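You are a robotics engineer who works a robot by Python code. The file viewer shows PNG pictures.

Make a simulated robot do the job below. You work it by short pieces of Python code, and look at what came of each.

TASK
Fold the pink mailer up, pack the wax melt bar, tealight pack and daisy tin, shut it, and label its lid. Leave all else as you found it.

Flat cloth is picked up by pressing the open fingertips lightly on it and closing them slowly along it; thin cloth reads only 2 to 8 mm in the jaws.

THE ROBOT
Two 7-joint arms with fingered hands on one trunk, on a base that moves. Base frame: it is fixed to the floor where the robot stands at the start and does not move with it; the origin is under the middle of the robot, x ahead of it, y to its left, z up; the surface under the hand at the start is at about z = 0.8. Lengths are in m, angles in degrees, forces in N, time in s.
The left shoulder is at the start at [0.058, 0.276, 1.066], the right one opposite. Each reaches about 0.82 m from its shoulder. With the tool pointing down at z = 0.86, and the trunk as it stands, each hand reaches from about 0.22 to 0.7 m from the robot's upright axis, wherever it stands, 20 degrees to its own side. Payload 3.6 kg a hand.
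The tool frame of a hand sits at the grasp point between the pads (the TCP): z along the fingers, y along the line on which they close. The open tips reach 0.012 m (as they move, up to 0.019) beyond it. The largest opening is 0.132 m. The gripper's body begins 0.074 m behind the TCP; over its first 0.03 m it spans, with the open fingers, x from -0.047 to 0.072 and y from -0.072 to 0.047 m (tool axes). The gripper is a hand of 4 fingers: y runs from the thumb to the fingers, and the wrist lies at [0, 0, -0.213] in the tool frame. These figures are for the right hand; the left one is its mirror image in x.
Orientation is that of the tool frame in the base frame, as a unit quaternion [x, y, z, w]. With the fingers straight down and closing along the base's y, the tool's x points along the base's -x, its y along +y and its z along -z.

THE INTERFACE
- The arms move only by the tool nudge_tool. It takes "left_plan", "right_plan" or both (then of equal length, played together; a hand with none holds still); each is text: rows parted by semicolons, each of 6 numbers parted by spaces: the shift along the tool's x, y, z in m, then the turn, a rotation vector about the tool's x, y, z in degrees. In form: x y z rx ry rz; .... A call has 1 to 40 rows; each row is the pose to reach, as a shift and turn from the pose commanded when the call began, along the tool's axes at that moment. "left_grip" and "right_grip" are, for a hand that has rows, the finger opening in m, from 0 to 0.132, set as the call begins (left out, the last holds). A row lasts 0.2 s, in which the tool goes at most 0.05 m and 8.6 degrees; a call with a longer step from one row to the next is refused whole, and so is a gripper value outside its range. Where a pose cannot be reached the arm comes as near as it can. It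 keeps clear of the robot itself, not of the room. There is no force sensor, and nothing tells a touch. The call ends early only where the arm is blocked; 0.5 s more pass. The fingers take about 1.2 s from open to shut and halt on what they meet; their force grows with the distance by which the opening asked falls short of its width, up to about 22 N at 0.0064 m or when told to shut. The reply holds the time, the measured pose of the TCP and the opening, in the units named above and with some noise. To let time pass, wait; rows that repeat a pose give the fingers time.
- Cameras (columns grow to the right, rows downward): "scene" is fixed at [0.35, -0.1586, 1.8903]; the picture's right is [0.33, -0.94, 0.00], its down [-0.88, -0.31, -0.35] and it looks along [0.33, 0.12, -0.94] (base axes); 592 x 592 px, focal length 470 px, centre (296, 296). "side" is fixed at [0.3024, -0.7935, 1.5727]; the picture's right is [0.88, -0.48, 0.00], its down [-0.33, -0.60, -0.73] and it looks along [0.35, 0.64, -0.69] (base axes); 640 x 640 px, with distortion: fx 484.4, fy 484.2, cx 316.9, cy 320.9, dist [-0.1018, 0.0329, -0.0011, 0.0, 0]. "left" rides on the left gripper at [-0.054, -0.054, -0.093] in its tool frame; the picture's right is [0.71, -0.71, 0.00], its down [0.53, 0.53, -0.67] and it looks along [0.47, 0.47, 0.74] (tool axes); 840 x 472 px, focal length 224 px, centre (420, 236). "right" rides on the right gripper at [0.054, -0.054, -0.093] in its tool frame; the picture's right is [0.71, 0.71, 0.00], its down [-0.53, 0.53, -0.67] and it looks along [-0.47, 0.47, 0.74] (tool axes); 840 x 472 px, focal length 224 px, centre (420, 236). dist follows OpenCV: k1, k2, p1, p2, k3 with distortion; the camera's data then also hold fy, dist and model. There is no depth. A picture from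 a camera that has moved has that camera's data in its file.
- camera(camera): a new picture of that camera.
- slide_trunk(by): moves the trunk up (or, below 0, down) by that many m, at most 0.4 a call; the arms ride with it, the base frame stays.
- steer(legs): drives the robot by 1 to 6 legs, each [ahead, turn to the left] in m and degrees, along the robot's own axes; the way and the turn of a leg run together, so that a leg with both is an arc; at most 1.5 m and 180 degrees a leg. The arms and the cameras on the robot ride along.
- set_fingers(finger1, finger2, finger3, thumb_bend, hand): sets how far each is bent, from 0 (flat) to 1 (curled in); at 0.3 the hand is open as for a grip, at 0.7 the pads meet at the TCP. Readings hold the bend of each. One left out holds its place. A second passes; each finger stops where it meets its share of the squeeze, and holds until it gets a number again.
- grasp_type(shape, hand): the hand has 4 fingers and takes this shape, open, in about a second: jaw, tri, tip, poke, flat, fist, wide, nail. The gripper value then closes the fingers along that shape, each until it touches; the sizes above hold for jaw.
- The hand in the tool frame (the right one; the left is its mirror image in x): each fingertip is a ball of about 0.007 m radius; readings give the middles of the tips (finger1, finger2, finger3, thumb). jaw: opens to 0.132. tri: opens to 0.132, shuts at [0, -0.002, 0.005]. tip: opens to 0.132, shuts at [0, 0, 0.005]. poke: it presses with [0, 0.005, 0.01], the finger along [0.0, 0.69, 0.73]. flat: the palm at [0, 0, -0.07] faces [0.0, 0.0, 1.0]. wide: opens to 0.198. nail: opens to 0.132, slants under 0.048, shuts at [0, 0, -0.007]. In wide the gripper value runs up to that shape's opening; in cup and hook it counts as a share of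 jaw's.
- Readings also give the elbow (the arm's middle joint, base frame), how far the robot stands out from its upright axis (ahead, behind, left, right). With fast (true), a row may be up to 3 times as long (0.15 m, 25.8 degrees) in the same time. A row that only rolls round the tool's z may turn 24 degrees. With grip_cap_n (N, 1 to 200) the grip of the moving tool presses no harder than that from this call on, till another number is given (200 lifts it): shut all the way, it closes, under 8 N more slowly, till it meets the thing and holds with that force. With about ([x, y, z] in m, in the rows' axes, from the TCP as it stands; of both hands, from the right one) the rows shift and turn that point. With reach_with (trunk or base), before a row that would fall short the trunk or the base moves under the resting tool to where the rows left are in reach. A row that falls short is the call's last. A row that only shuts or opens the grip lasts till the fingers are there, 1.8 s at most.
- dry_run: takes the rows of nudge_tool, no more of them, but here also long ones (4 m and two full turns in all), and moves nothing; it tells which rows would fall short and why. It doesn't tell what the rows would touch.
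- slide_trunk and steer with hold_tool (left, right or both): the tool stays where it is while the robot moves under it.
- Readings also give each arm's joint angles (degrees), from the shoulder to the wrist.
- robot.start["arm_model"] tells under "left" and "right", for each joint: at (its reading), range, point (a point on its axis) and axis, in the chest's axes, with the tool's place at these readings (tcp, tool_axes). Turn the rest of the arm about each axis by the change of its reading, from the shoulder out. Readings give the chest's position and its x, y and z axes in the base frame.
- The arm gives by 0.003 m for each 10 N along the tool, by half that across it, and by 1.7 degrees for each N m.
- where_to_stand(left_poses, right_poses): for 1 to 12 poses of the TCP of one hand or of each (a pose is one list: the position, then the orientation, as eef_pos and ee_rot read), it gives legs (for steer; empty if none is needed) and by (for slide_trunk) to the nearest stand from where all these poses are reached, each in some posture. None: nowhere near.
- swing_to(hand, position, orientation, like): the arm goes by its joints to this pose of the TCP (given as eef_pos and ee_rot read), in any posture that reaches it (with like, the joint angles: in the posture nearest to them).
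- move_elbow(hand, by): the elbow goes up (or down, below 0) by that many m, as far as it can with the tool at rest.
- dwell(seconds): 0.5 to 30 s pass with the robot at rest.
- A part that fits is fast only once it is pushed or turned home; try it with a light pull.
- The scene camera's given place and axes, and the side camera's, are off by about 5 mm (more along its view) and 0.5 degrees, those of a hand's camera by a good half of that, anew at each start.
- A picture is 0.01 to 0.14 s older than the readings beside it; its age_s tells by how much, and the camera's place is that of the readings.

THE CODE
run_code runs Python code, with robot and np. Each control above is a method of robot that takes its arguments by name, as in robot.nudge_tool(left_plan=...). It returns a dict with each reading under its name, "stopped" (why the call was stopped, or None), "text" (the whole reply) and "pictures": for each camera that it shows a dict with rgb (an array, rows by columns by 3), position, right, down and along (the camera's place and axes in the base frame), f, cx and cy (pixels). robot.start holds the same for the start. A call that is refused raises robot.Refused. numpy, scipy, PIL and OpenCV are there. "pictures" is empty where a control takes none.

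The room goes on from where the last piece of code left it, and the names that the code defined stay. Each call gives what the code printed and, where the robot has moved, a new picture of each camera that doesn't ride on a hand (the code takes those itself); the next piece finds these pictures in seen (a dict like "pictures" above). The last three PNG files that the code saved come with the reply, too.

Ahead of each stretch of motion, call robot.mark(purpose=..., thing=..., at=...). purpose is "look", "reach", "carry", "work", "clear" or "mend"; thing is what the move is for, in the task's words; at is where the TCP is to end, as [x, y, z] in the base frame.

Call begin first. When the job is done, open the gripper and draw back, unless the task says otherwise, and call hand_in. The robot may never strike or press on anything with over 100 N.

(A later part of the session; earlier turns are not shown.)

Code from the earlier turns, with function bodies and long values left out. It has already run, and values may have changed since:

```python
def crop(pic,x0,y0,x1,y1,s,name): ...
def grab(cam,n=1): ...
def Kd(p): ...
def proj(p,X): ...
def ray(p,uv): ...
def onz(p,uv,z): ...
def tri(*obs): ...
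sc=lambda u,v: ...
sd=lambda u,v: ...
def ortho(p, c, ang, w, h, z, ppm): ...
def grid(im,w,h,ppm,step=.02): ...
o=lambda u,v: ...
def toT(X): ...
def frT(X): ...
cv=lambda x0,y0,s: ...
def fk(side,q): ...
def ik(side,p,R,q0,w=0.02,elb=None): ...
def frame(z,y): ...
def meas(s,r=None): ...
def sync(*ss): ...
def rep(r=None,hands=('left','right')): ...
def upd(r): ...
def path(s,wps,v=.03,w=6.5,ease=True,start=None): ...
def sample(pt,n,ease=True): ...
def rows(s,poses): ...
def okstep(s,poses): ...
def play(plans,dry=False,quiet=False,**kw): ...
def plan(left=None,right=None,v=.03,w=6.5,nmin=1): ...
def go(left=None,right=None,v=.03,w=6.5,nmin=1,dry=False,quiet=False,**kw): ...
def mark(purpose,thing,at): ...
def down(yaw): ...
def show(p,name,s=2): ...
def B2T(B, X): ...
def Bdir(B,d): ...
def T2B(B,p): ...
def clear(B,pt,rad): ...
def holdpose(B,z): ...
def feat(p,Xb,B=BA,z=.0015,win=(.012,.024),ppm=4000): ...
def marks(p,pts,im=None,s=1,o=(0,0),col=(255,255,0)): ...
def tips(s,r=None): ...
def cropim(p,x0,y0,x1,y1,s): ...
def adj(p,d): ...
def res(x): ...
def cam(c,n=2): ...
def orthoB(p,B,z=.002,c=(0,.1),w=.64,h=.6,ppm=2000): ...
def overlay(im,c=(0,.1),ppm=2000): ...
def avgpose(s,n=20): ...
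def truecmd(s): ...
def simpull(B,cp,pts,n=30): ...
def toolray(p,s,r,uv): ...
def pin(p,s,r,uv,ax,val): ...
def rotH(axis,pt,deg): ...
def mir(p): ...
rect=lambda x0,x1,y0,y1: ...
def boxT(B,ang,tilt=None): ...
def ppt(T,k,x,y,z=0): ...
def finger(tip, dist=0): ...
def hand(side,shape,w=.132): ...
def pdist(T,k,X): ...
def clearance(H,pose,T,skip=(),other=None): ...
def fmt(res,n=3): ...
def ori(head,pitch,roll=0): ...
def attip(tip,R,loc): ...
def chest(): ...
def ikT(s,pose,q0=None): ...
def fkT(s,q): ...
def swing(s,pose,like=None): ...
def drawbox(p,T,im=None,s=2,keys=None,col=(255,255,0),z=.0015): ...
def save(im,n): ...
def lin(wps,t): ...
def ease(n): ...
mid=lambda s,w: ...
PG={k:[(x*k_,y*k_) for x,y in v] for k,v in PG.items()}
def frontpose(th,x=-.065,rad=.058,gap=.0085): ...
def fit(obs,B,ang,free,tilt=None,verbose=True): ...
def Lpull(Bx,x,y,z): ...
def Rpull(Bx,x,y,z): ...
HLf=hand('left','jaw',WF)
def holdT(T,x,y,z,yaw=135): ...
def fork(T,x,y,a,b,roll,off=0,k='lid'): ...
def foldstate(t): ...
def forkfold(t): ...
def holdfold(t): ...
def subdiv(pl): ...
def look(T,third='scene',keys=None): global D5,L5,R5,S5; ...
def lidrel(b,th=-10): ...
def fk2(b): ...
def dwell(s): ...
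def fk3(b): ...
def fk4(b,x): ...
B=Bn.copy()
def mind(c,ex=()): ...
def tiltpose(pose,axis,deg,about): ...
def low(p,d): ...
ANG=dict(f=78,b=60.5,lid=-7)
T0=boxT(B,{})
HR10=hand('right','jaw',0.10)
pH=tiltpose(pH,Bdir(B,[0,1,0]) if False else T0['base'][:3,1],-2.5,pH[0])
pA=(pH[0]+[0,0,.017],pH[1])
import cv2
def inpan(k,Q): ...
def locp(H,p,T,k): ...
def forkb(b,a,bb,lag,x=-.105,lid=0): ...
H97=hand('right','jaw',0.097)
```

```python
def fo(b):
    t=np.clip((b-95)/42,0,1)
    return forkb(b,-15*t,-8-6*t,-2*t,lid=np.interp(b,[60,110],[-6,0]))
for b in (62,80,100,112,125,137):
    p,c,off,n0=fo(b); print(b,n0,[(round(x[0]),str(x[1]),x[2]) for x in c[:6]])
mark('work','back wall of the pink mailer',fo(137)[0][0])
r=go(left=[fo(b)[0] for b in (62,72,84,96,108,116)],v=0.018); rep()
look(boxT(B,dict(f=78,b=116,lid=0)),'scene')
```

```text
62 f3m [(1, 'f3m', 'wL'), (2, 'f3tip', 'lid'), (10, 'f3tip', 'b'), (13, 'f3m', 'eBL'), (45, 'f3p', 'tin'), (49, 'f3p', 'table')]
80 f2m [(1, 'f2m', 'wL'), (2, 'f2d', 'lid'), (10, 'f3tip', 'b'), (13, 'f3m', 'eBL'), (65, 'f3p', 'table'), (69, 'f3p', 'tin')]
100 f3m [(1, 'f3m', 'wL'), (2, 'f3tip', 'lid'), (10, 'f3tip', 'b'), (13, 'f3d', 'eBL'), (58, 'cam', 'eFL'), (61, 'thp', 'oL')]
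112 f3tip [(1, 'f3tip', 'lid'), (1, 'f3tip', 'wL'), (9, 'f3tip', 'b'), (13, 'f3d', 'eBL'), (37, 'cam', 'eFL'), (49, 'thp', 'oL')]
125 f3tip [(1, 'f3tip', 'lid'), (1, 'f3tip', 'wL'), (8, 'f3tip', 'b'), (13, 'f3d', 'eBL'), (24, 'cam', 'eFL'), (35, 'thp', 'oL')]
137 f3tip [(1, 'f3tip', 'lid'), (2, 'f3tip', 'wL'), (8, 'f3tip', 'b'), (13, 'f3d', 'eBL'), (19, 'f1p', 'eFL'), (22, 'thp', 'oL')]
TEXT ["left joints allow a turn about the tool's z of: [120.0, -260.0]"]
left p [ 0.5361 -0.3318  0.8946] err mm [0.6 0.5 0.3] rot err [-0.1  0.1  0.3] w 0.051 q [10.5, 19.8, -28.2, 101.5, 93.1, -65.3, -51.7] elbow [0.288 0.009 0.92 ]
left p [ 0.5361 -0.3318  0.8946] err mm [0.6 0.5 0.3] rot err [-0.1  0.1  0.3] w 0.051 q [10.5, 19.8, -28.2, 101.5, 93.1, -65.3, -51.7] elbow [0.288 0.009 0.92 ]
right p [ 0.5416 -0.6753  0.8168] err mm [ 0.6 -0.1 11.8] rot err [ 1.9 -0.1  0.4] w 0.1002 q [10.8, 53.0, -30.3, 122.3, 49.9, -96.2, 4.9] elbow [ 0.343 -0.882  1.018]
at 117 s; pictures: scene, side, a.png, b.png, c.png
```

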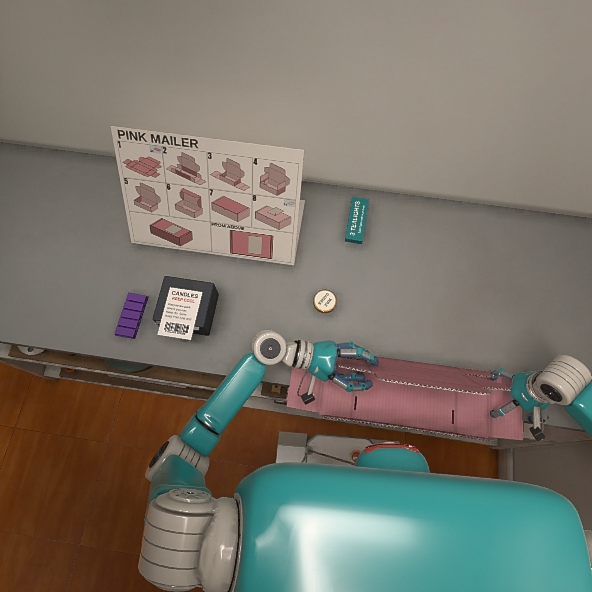

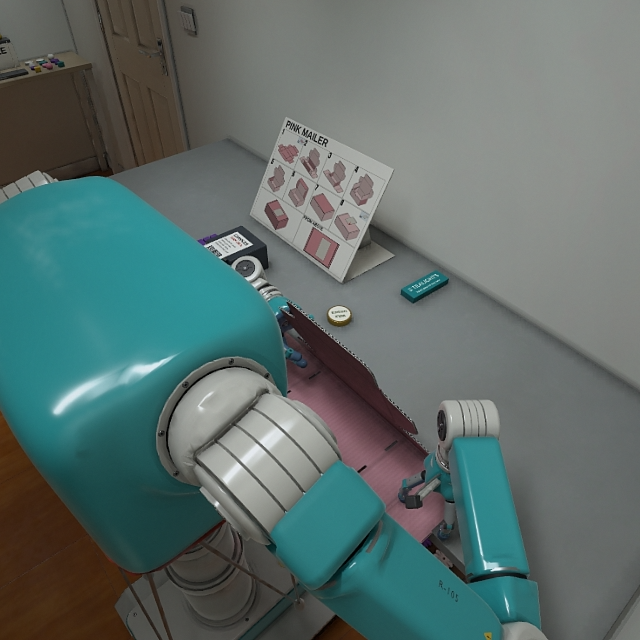

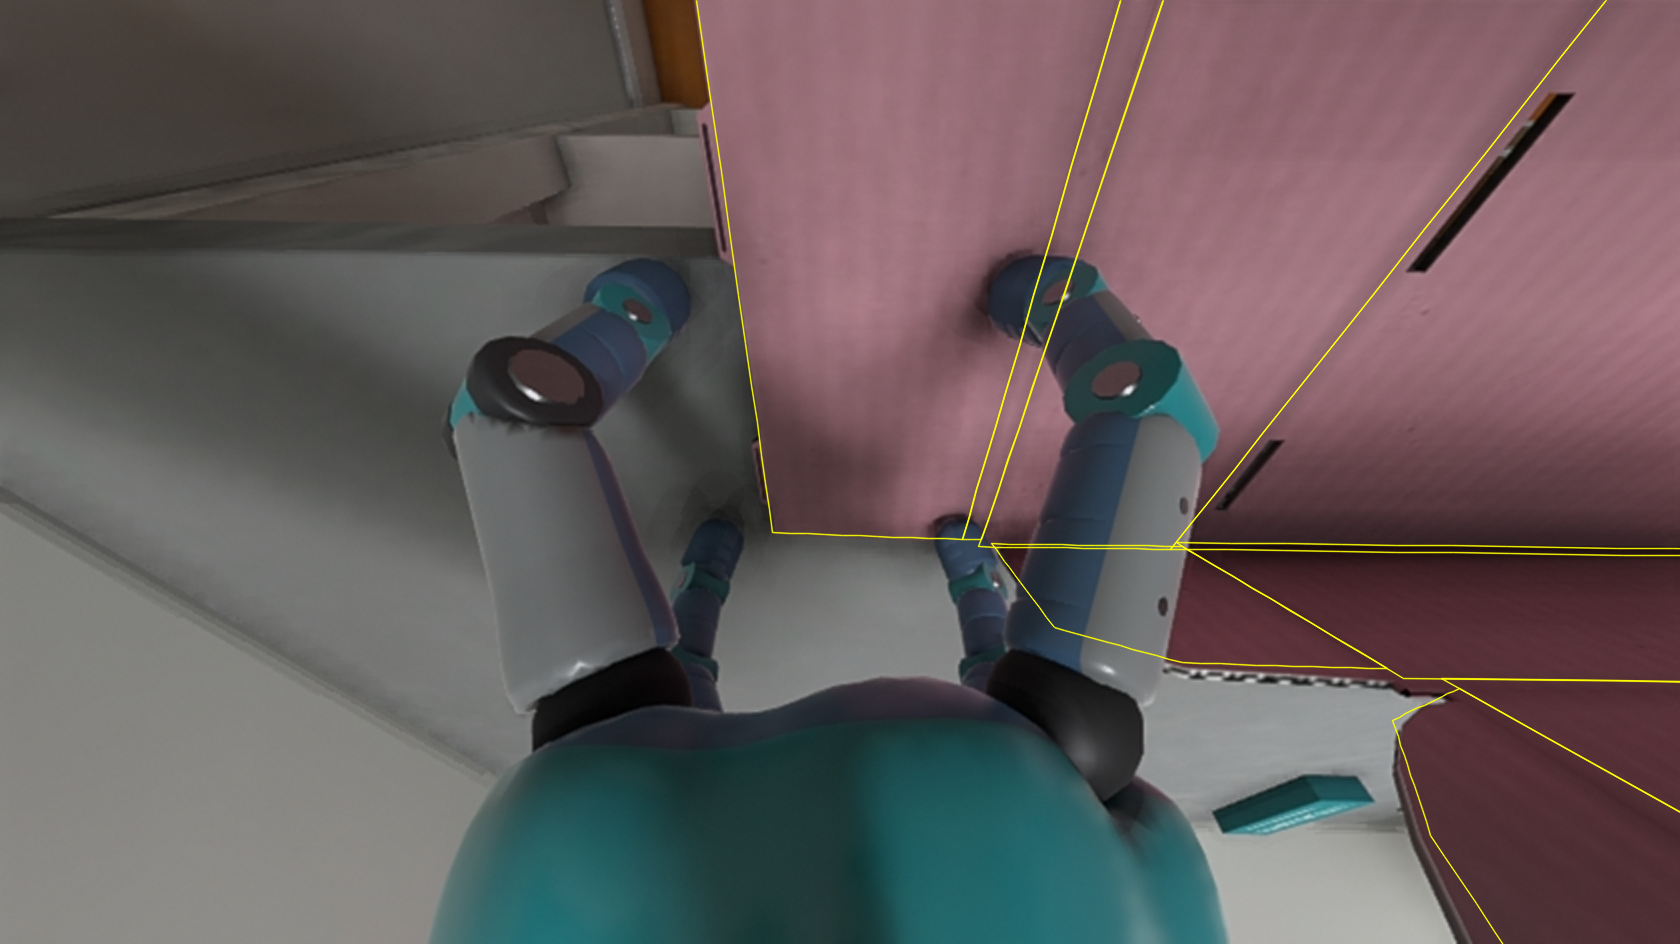

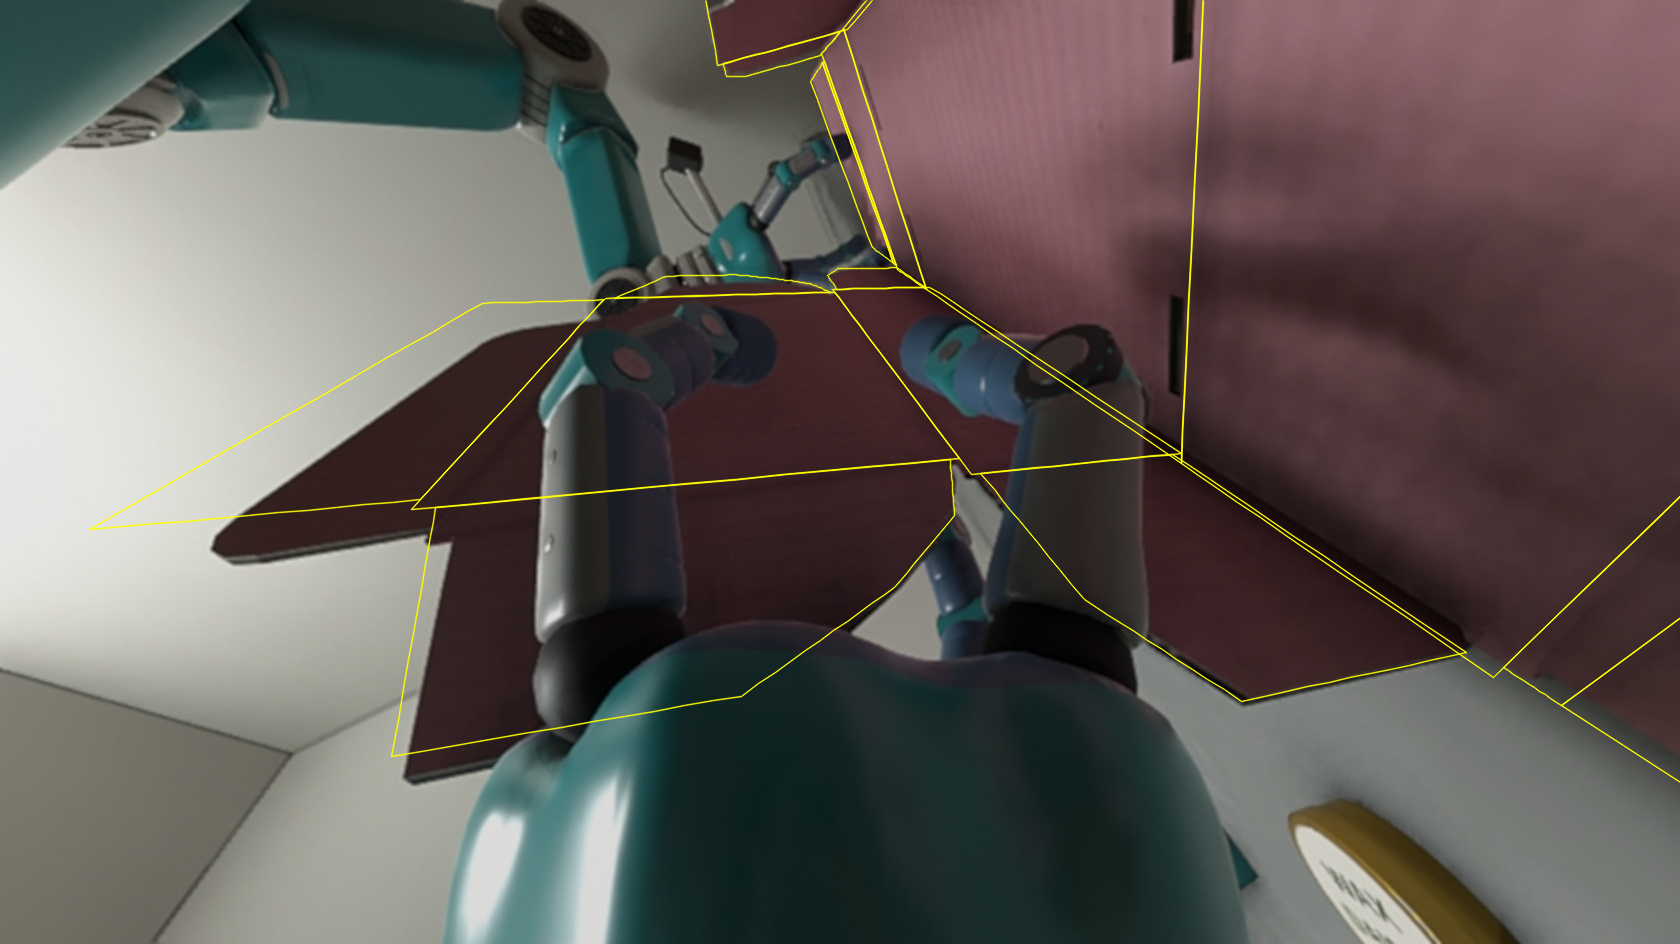

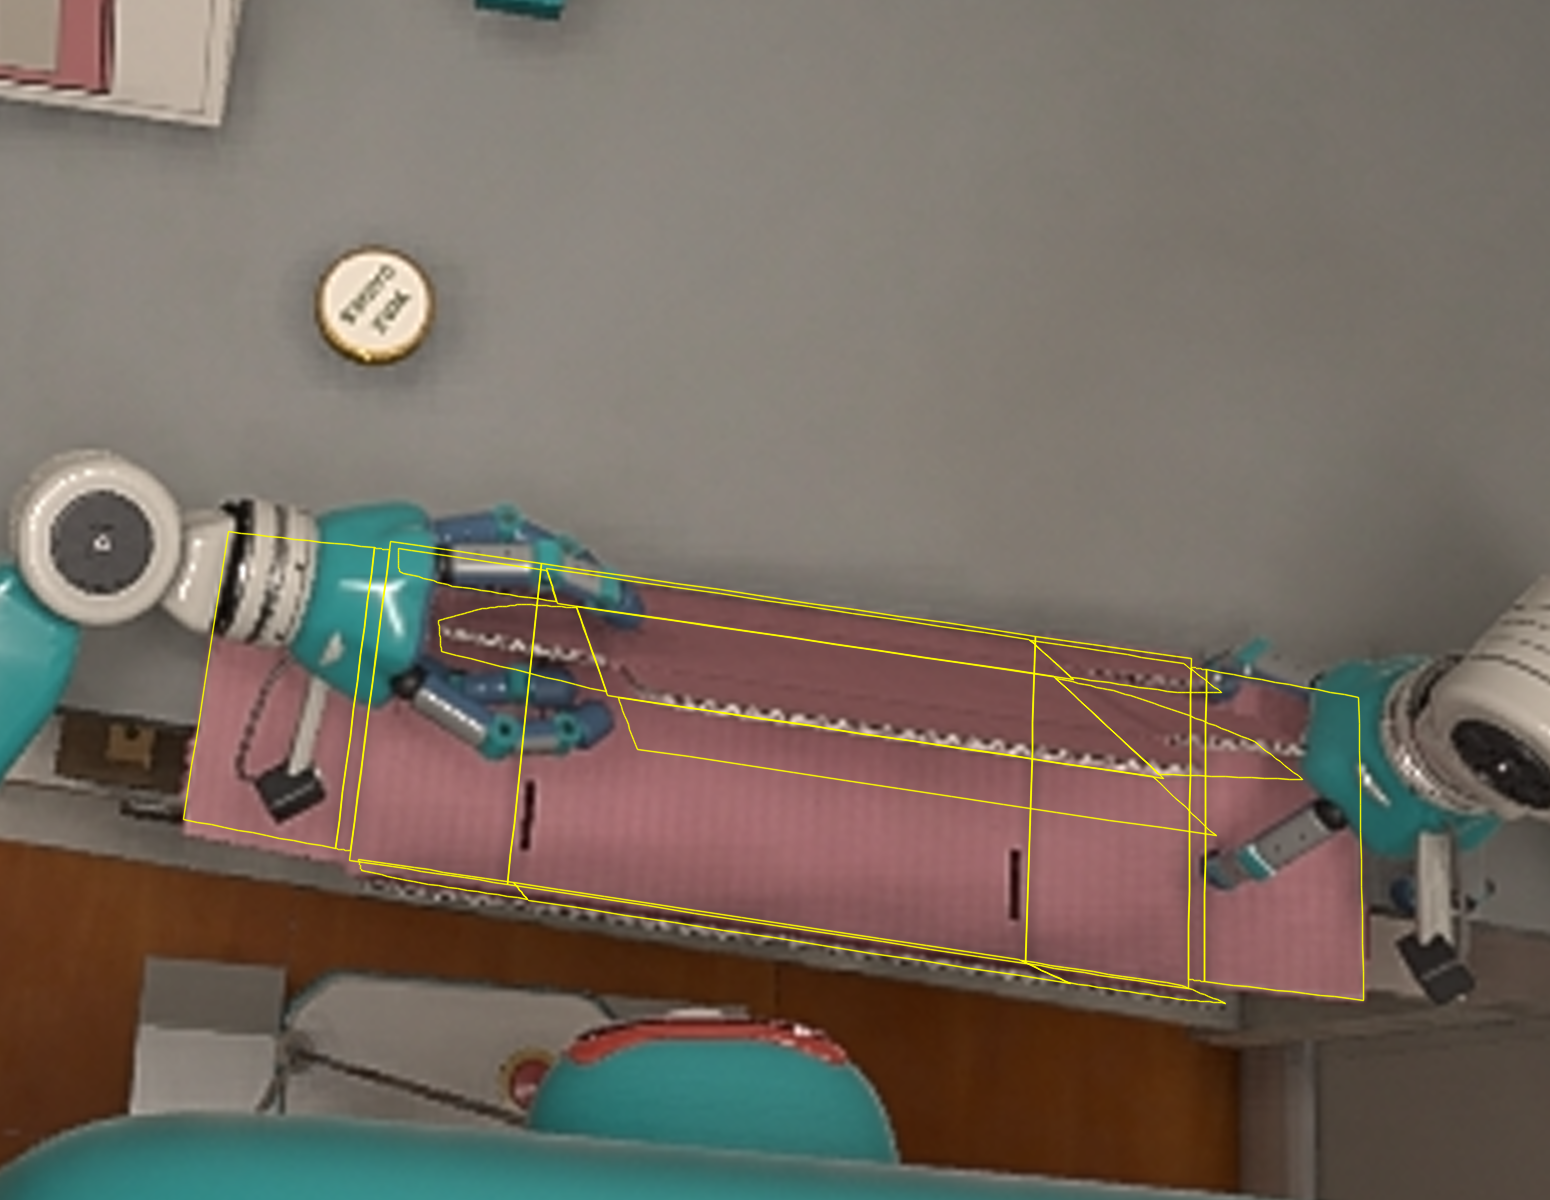

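```python
B=np.array([0.5182,-0.4372,0.8])
r=go(left=[fo(b)[0] for b in (124,131,138)],v=0.012); rep()
look(boxT(B,dict(f=78,b=136,lid=0)),'scene')
```

```text
TEXT ["left joints allow a turn about the tool's z of: [100.0, -240.0]"]
left p [ 0.5035 -0.3321  0.8666] err mm [ 0.8  0.3 -0.2] rot err [-0.1 -0.3 -0.2] w 0.0513 q [5.7, 22.9, -32.6, 109.1, 82.4, -61.3, -65.3] elbow [0.258 0.023 0.922]
left p [ 0.5035 -0.3321  0.8666] err mm [ 0.8  0.3 -0.2] rot err [-0.1 -0.3 -0.2] w 0.0513 q [5.7, 22.9, -32.6, 109.1, 82.4, -61.3, -65.3] elbow [0.258 0.023 0.922]
right p [ 0.5415 -0.675   0.8166] err mm [ 0.5  0.2 11.6] rot err [ 1.8 -0.1  0.4] w 0.0997 q [10.7, 53.0, -30.4, 122.4, 49.8, -96.1, 5.0] elbow [ 0.343 -0.882  1.018]
at 119 s; pictures: scene, side, a.png, b.png, c.png
```

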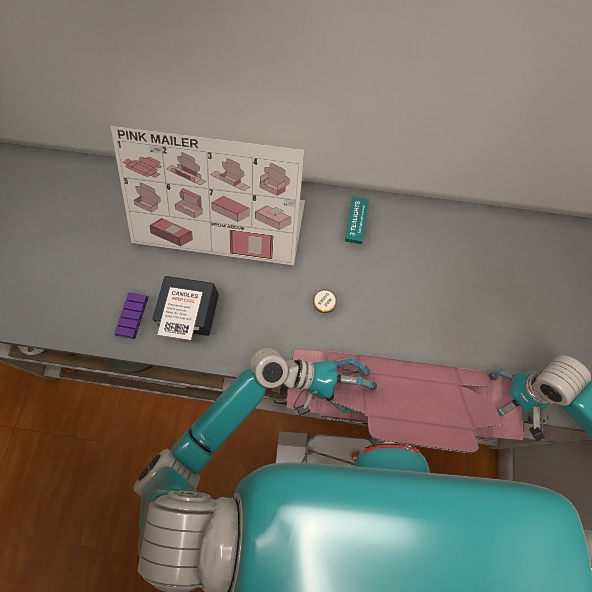

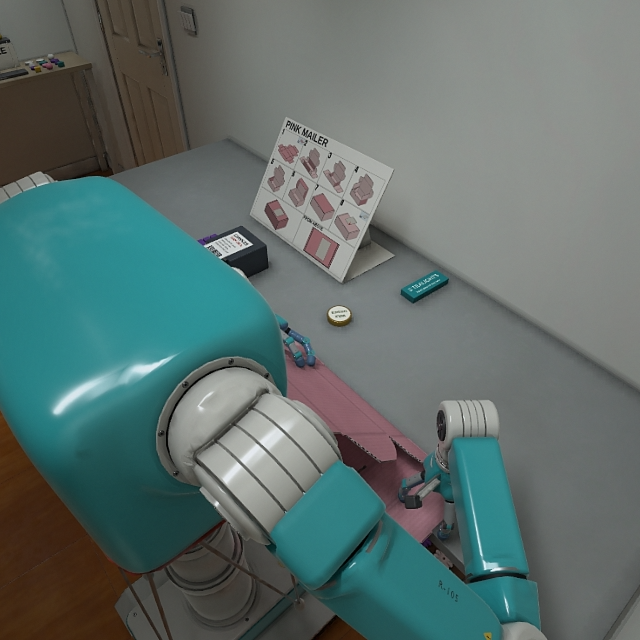

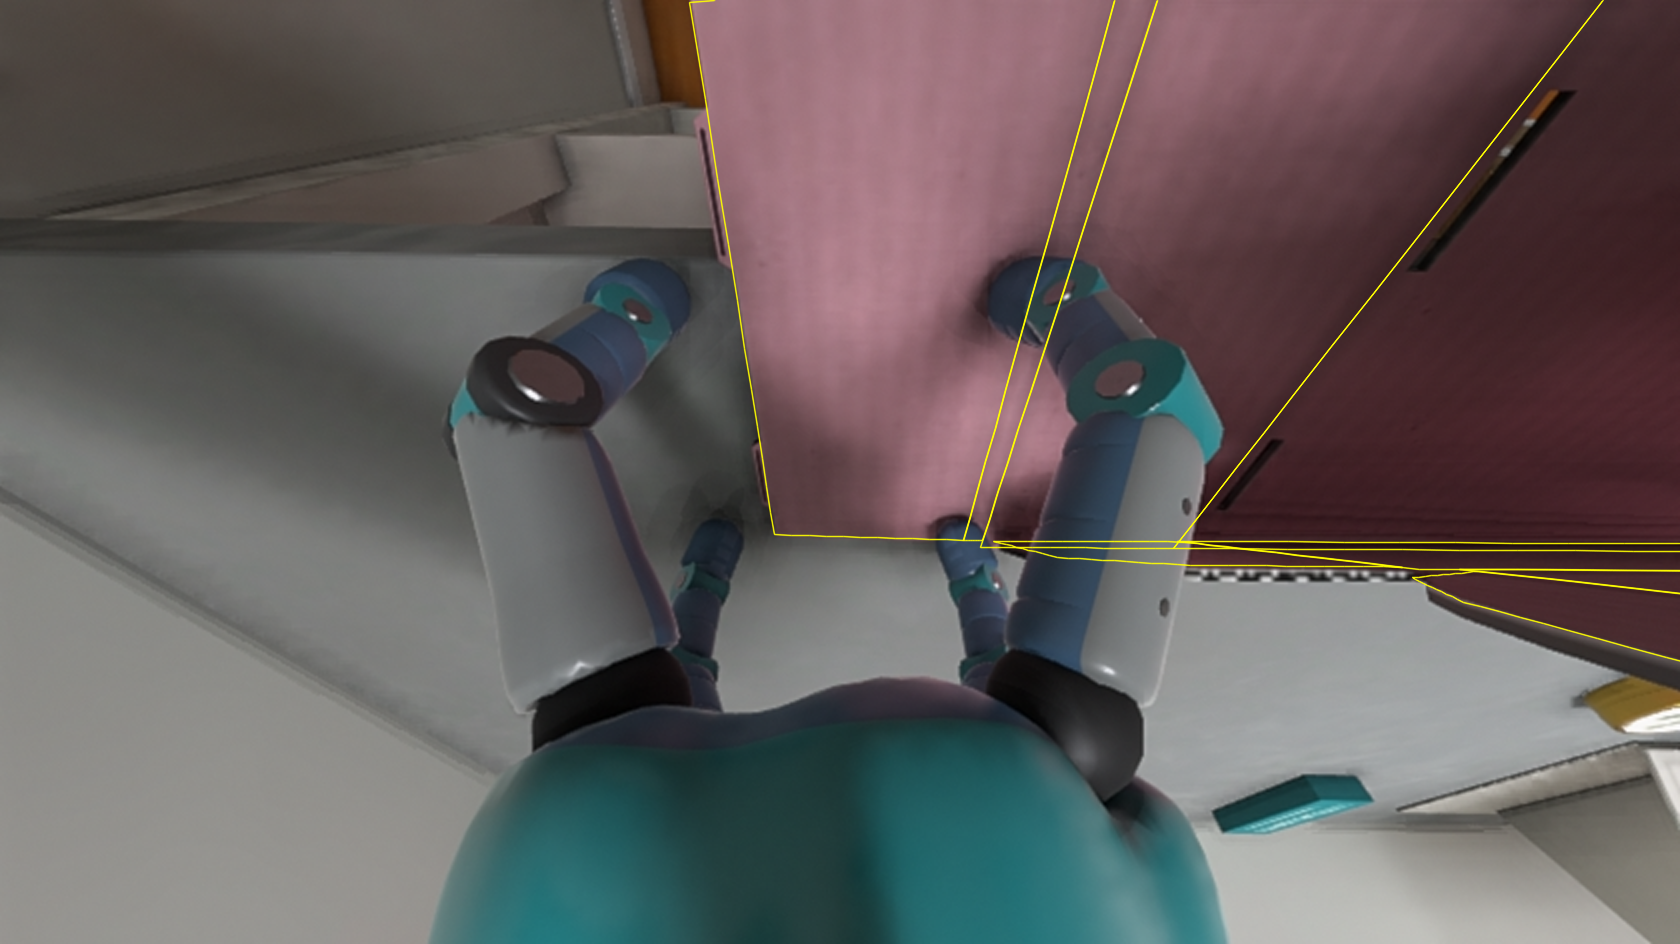

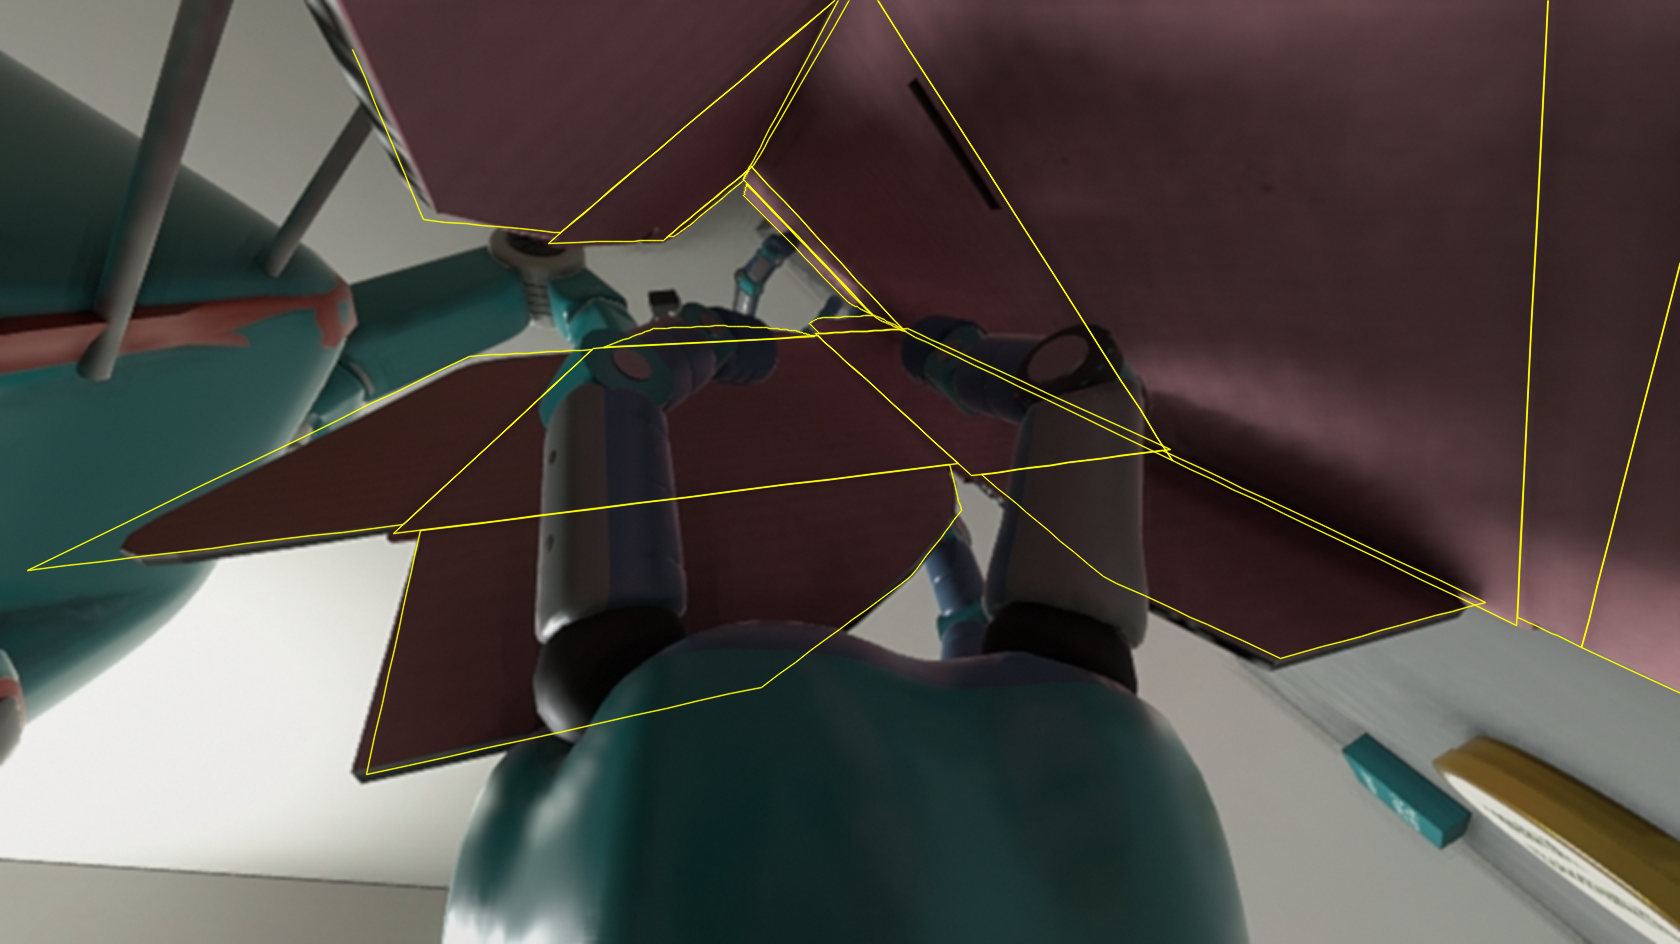

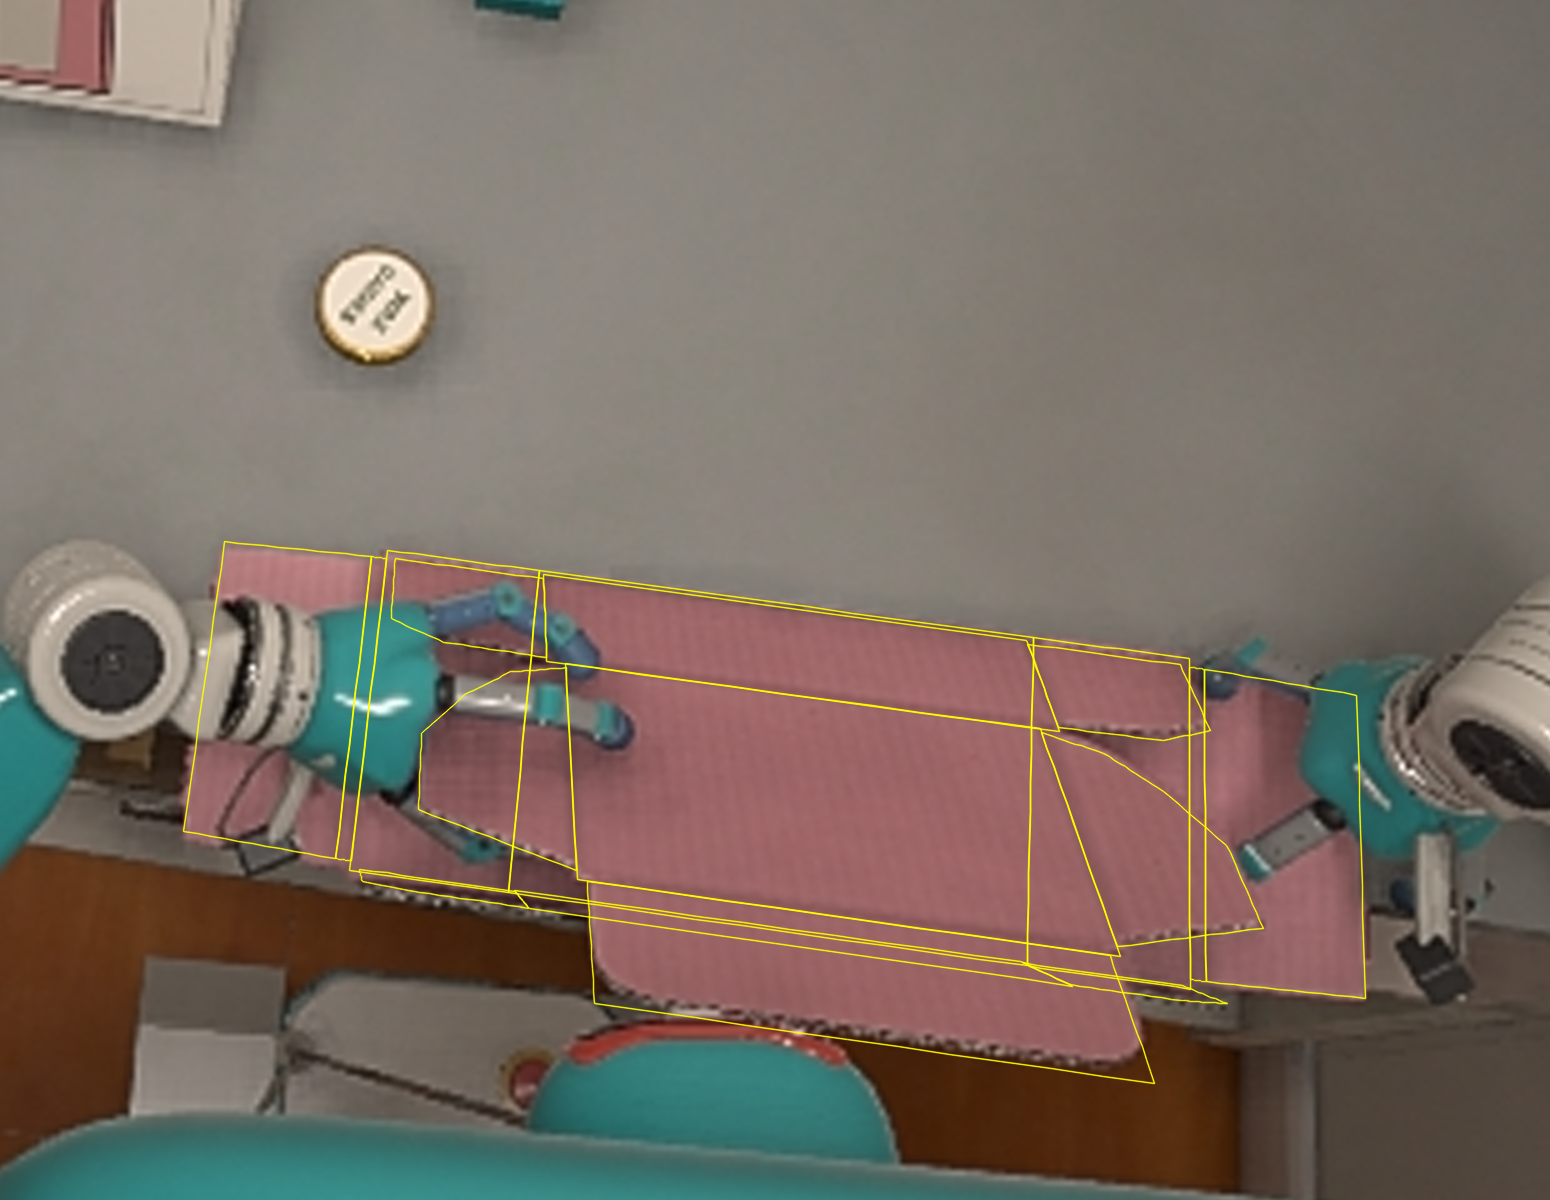

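```python
B=np.array([0.5175,-0.4372,1.0])
p,c,off,n0=fo(142); print([(round(x[0]),str(x[1]),x[2]) for x in c[:7]])
r=go(left=[p],v=0.005); rep()
dwell(10); rep()
look(boxT(B,dict(f=78,b=139,lid=0)),'scene')
```

```text
[(1, 'f3tip', 'lid'), (2, 'f3tip', 'wL'), (8, 'f3tip', 'b'), (8, 'f1p', 'eFL'), (13, 'f3d', 'eBL'), (14, 'thp', 'oL'), (17, 'cam', 'iL')]
TEXT ["left joints allow a turn about the tool's z of: [100.0, -250.0]"]
left p [ 0.497  -0.3326  0.8607] err mm [-0.3 -0.1  0.2] rot err [ 0.  -0.   0.1] w 0.0517 q [3.8, 23.1, -33.1, 110.2, 80.8, -59.2, -68.9] elbow [0.248 0.022 0.918]
left p [ 0.497  -0.3326  0.8607] err mm [-0.3 -0.1  0.2] rot err [ 0.  -0.   0.1] w 0.0517 q [3.8, 23.1, -33.1, 110.2, 80.8, -59.2, -68.9] elbow [0.248 0.022 0.918]
right p [ 0.5414 -0.6748  0.8166] err mm [ 0.4  0.4 11.6] rot err [1.7 0.  0.5] w 0.0999 q [10.8, 53.0, -30.4, 122.3, 50.0, -96.2, 4.9] elbow [ 0.342 -0.882  1.021]
left p [ 0.4969 -0.3326  0.8602] err mm [-0.4 -0.1 -0.3] rot err [ 0.  -0.   0.1] w 0.0511 q [3.8, 23.1, -33.1, 110.2, 80.7, -59.3, -68.8] elbow [0.248 0.022 0.918]
right p [ 0.5411 -0.6755  0.8157] err mm [ 0.1 -0.3 10.7] rot err [1.9 0.1 0.7] w 0.0999 q [11.0, 53.0, -30.5, 122.2, 50.0, -96.2, 4.7] elbow [ 0.342 -0.88   1.016]
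at 129 s; pictures: scene, side, a.png, b.png, c.png
```

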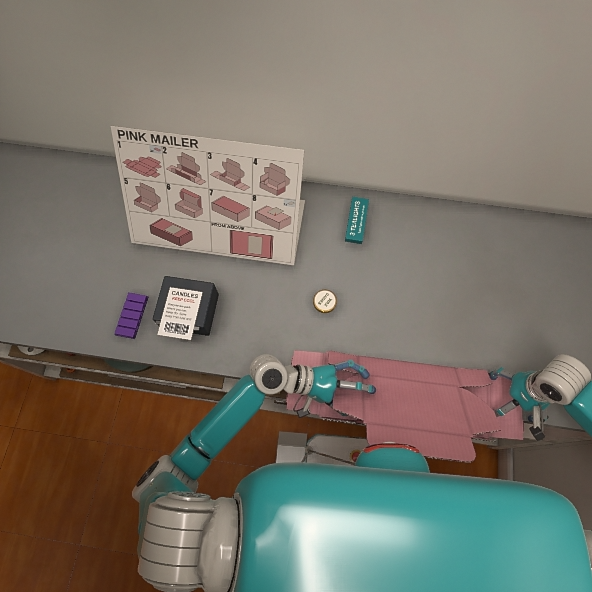

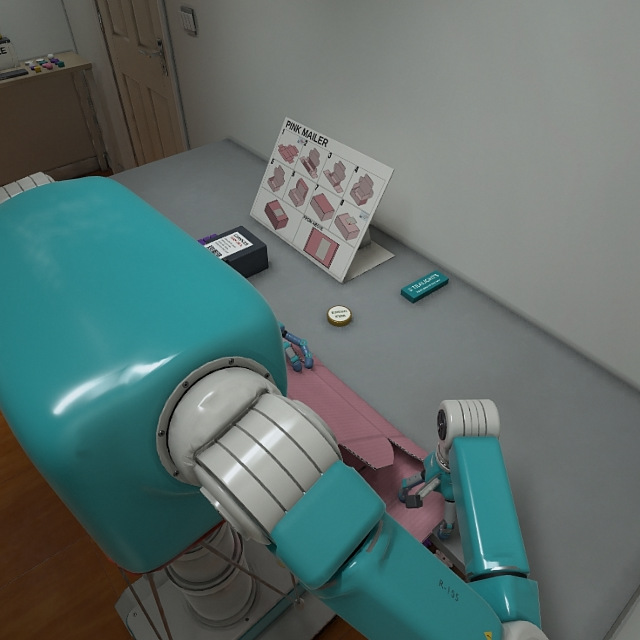

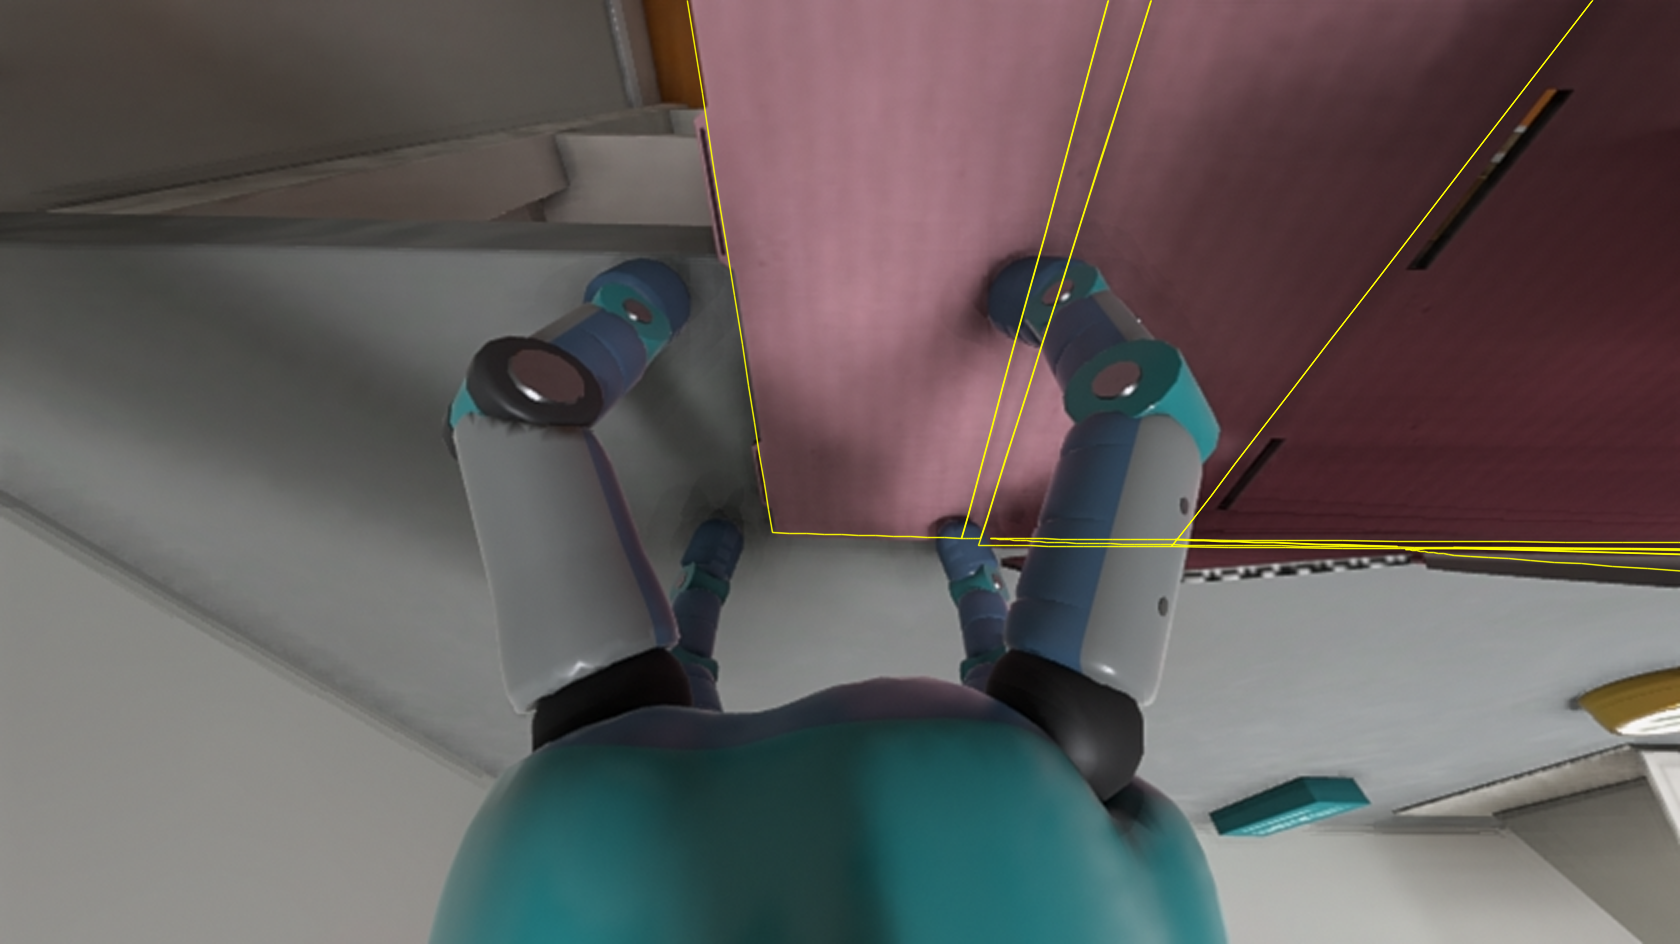

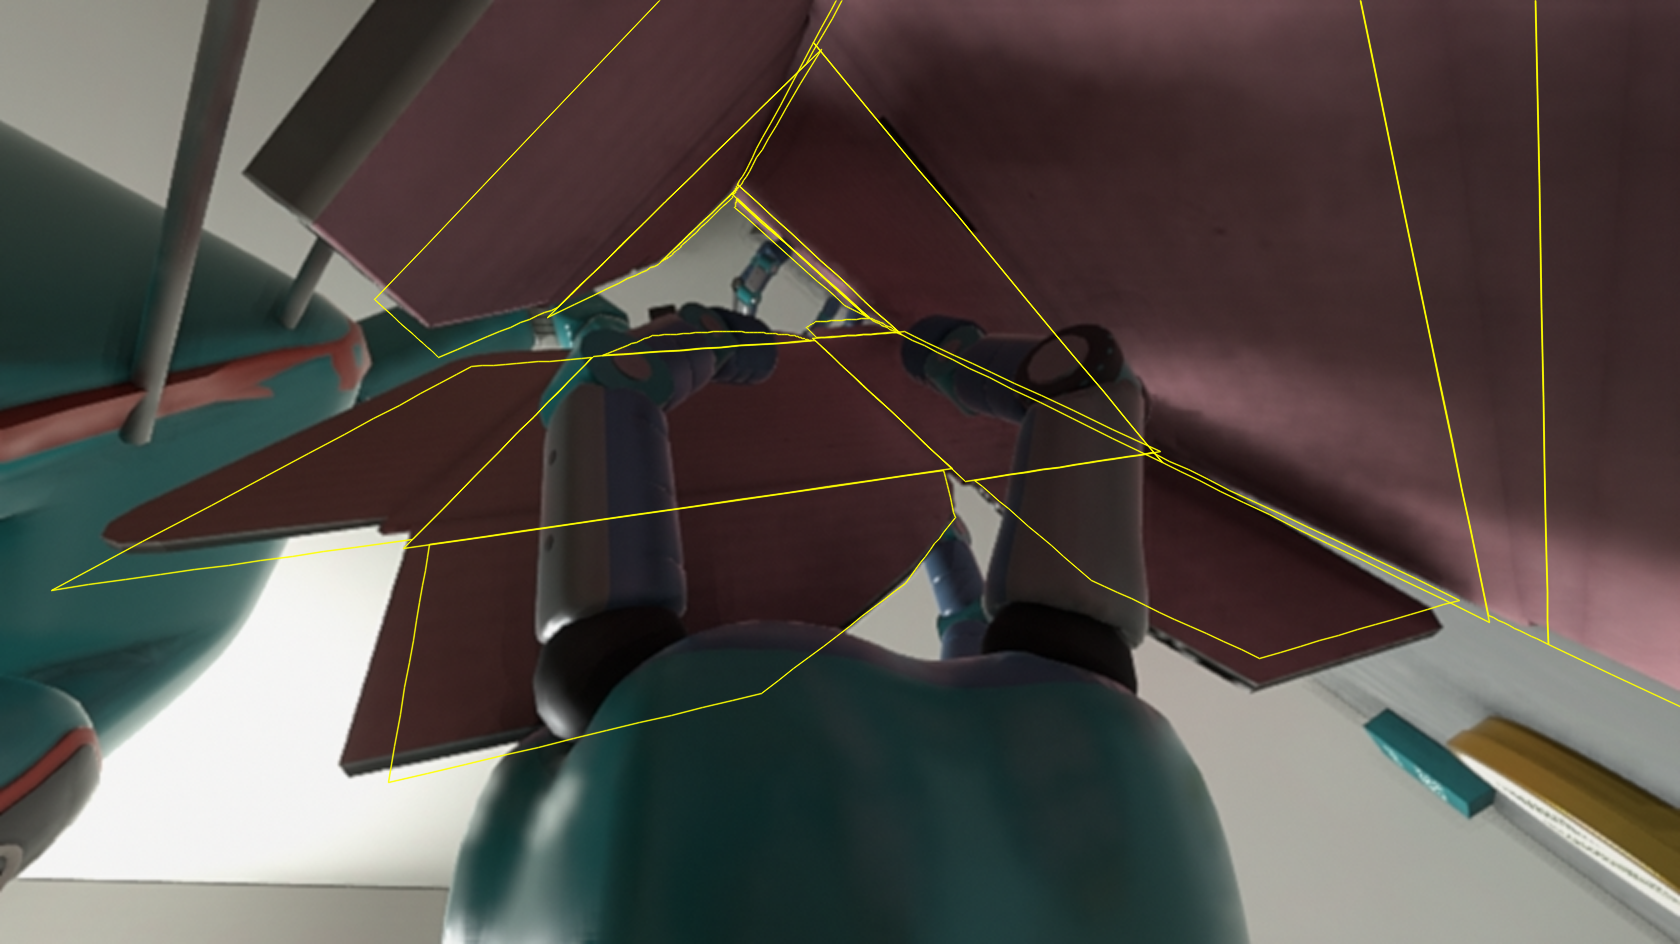

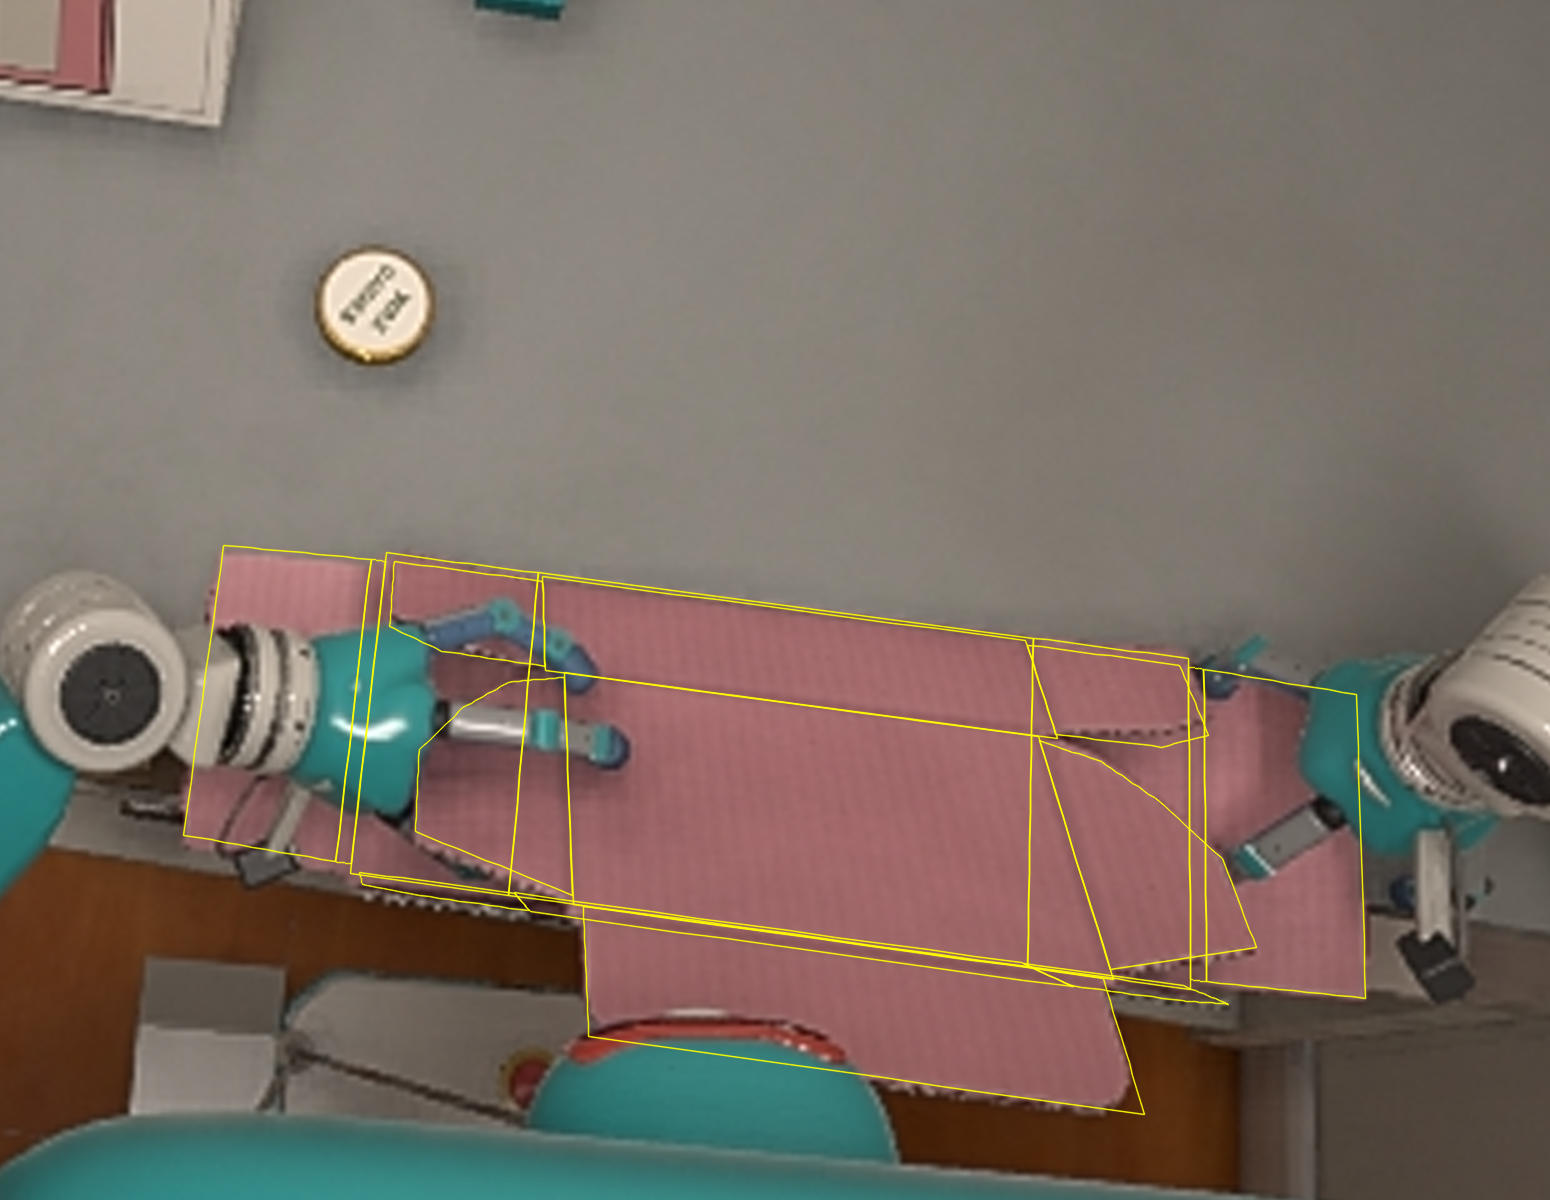

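```python
def fk5(b,x,lid=-3): 
    T=boxT(B,dict(f=78,b=b,lid=lid)); return fork(T,x,.188,0,-8,-135,off=.013)
mark('clear','back wall of the pink mailer',fk5(73,-.15)[0])
r=go(left=[fo(125)[0],fo(108)[0],fo(92)[0],fk5(79,-.115),fk5(73,-.15)],v=0.025); rep()
look(boxT(B,dict(f=78,b=78,lid=-3)),'scene')
```

```text
TEXT ["left joints allow a turn about the tool's z of: [150.0, -220.0]"]
left p [ 0.6112 -0.2855  0.9126] err mm [-0.9  0.1 -1.7] rot err [-0.2 -0.1  0. ] w 0.0511 q [20.5, 21.0, -22.3, 85.0, 107.5, -71.7, -17.2] elbow [0.344 0.015 0.944]
left p [ 0.6112 -0.2855  0.9126] err mm [-0.9  0.1 -1.7] rot err [-0.2 -0.1  0. ] w 0.0511 q [20.5, 21.0, -22.3, 85.0, 107.5, -71.7, -17.2] elbow [0.344 0.015 0.944]
right p [ 0.5413 -0.6754  0.8157] err mm [ 0.3 -0.3 10.7] rot err [1.9 0.1 0.7] w 0.0999 q [11.0, 53.0, -30.5, 122.2, 50.0, -96.2, 4.7] elbow [ 0.342 -0.88   1.016]
at 132 s; pictures: scene, side, a.png, b.png, c.png
```

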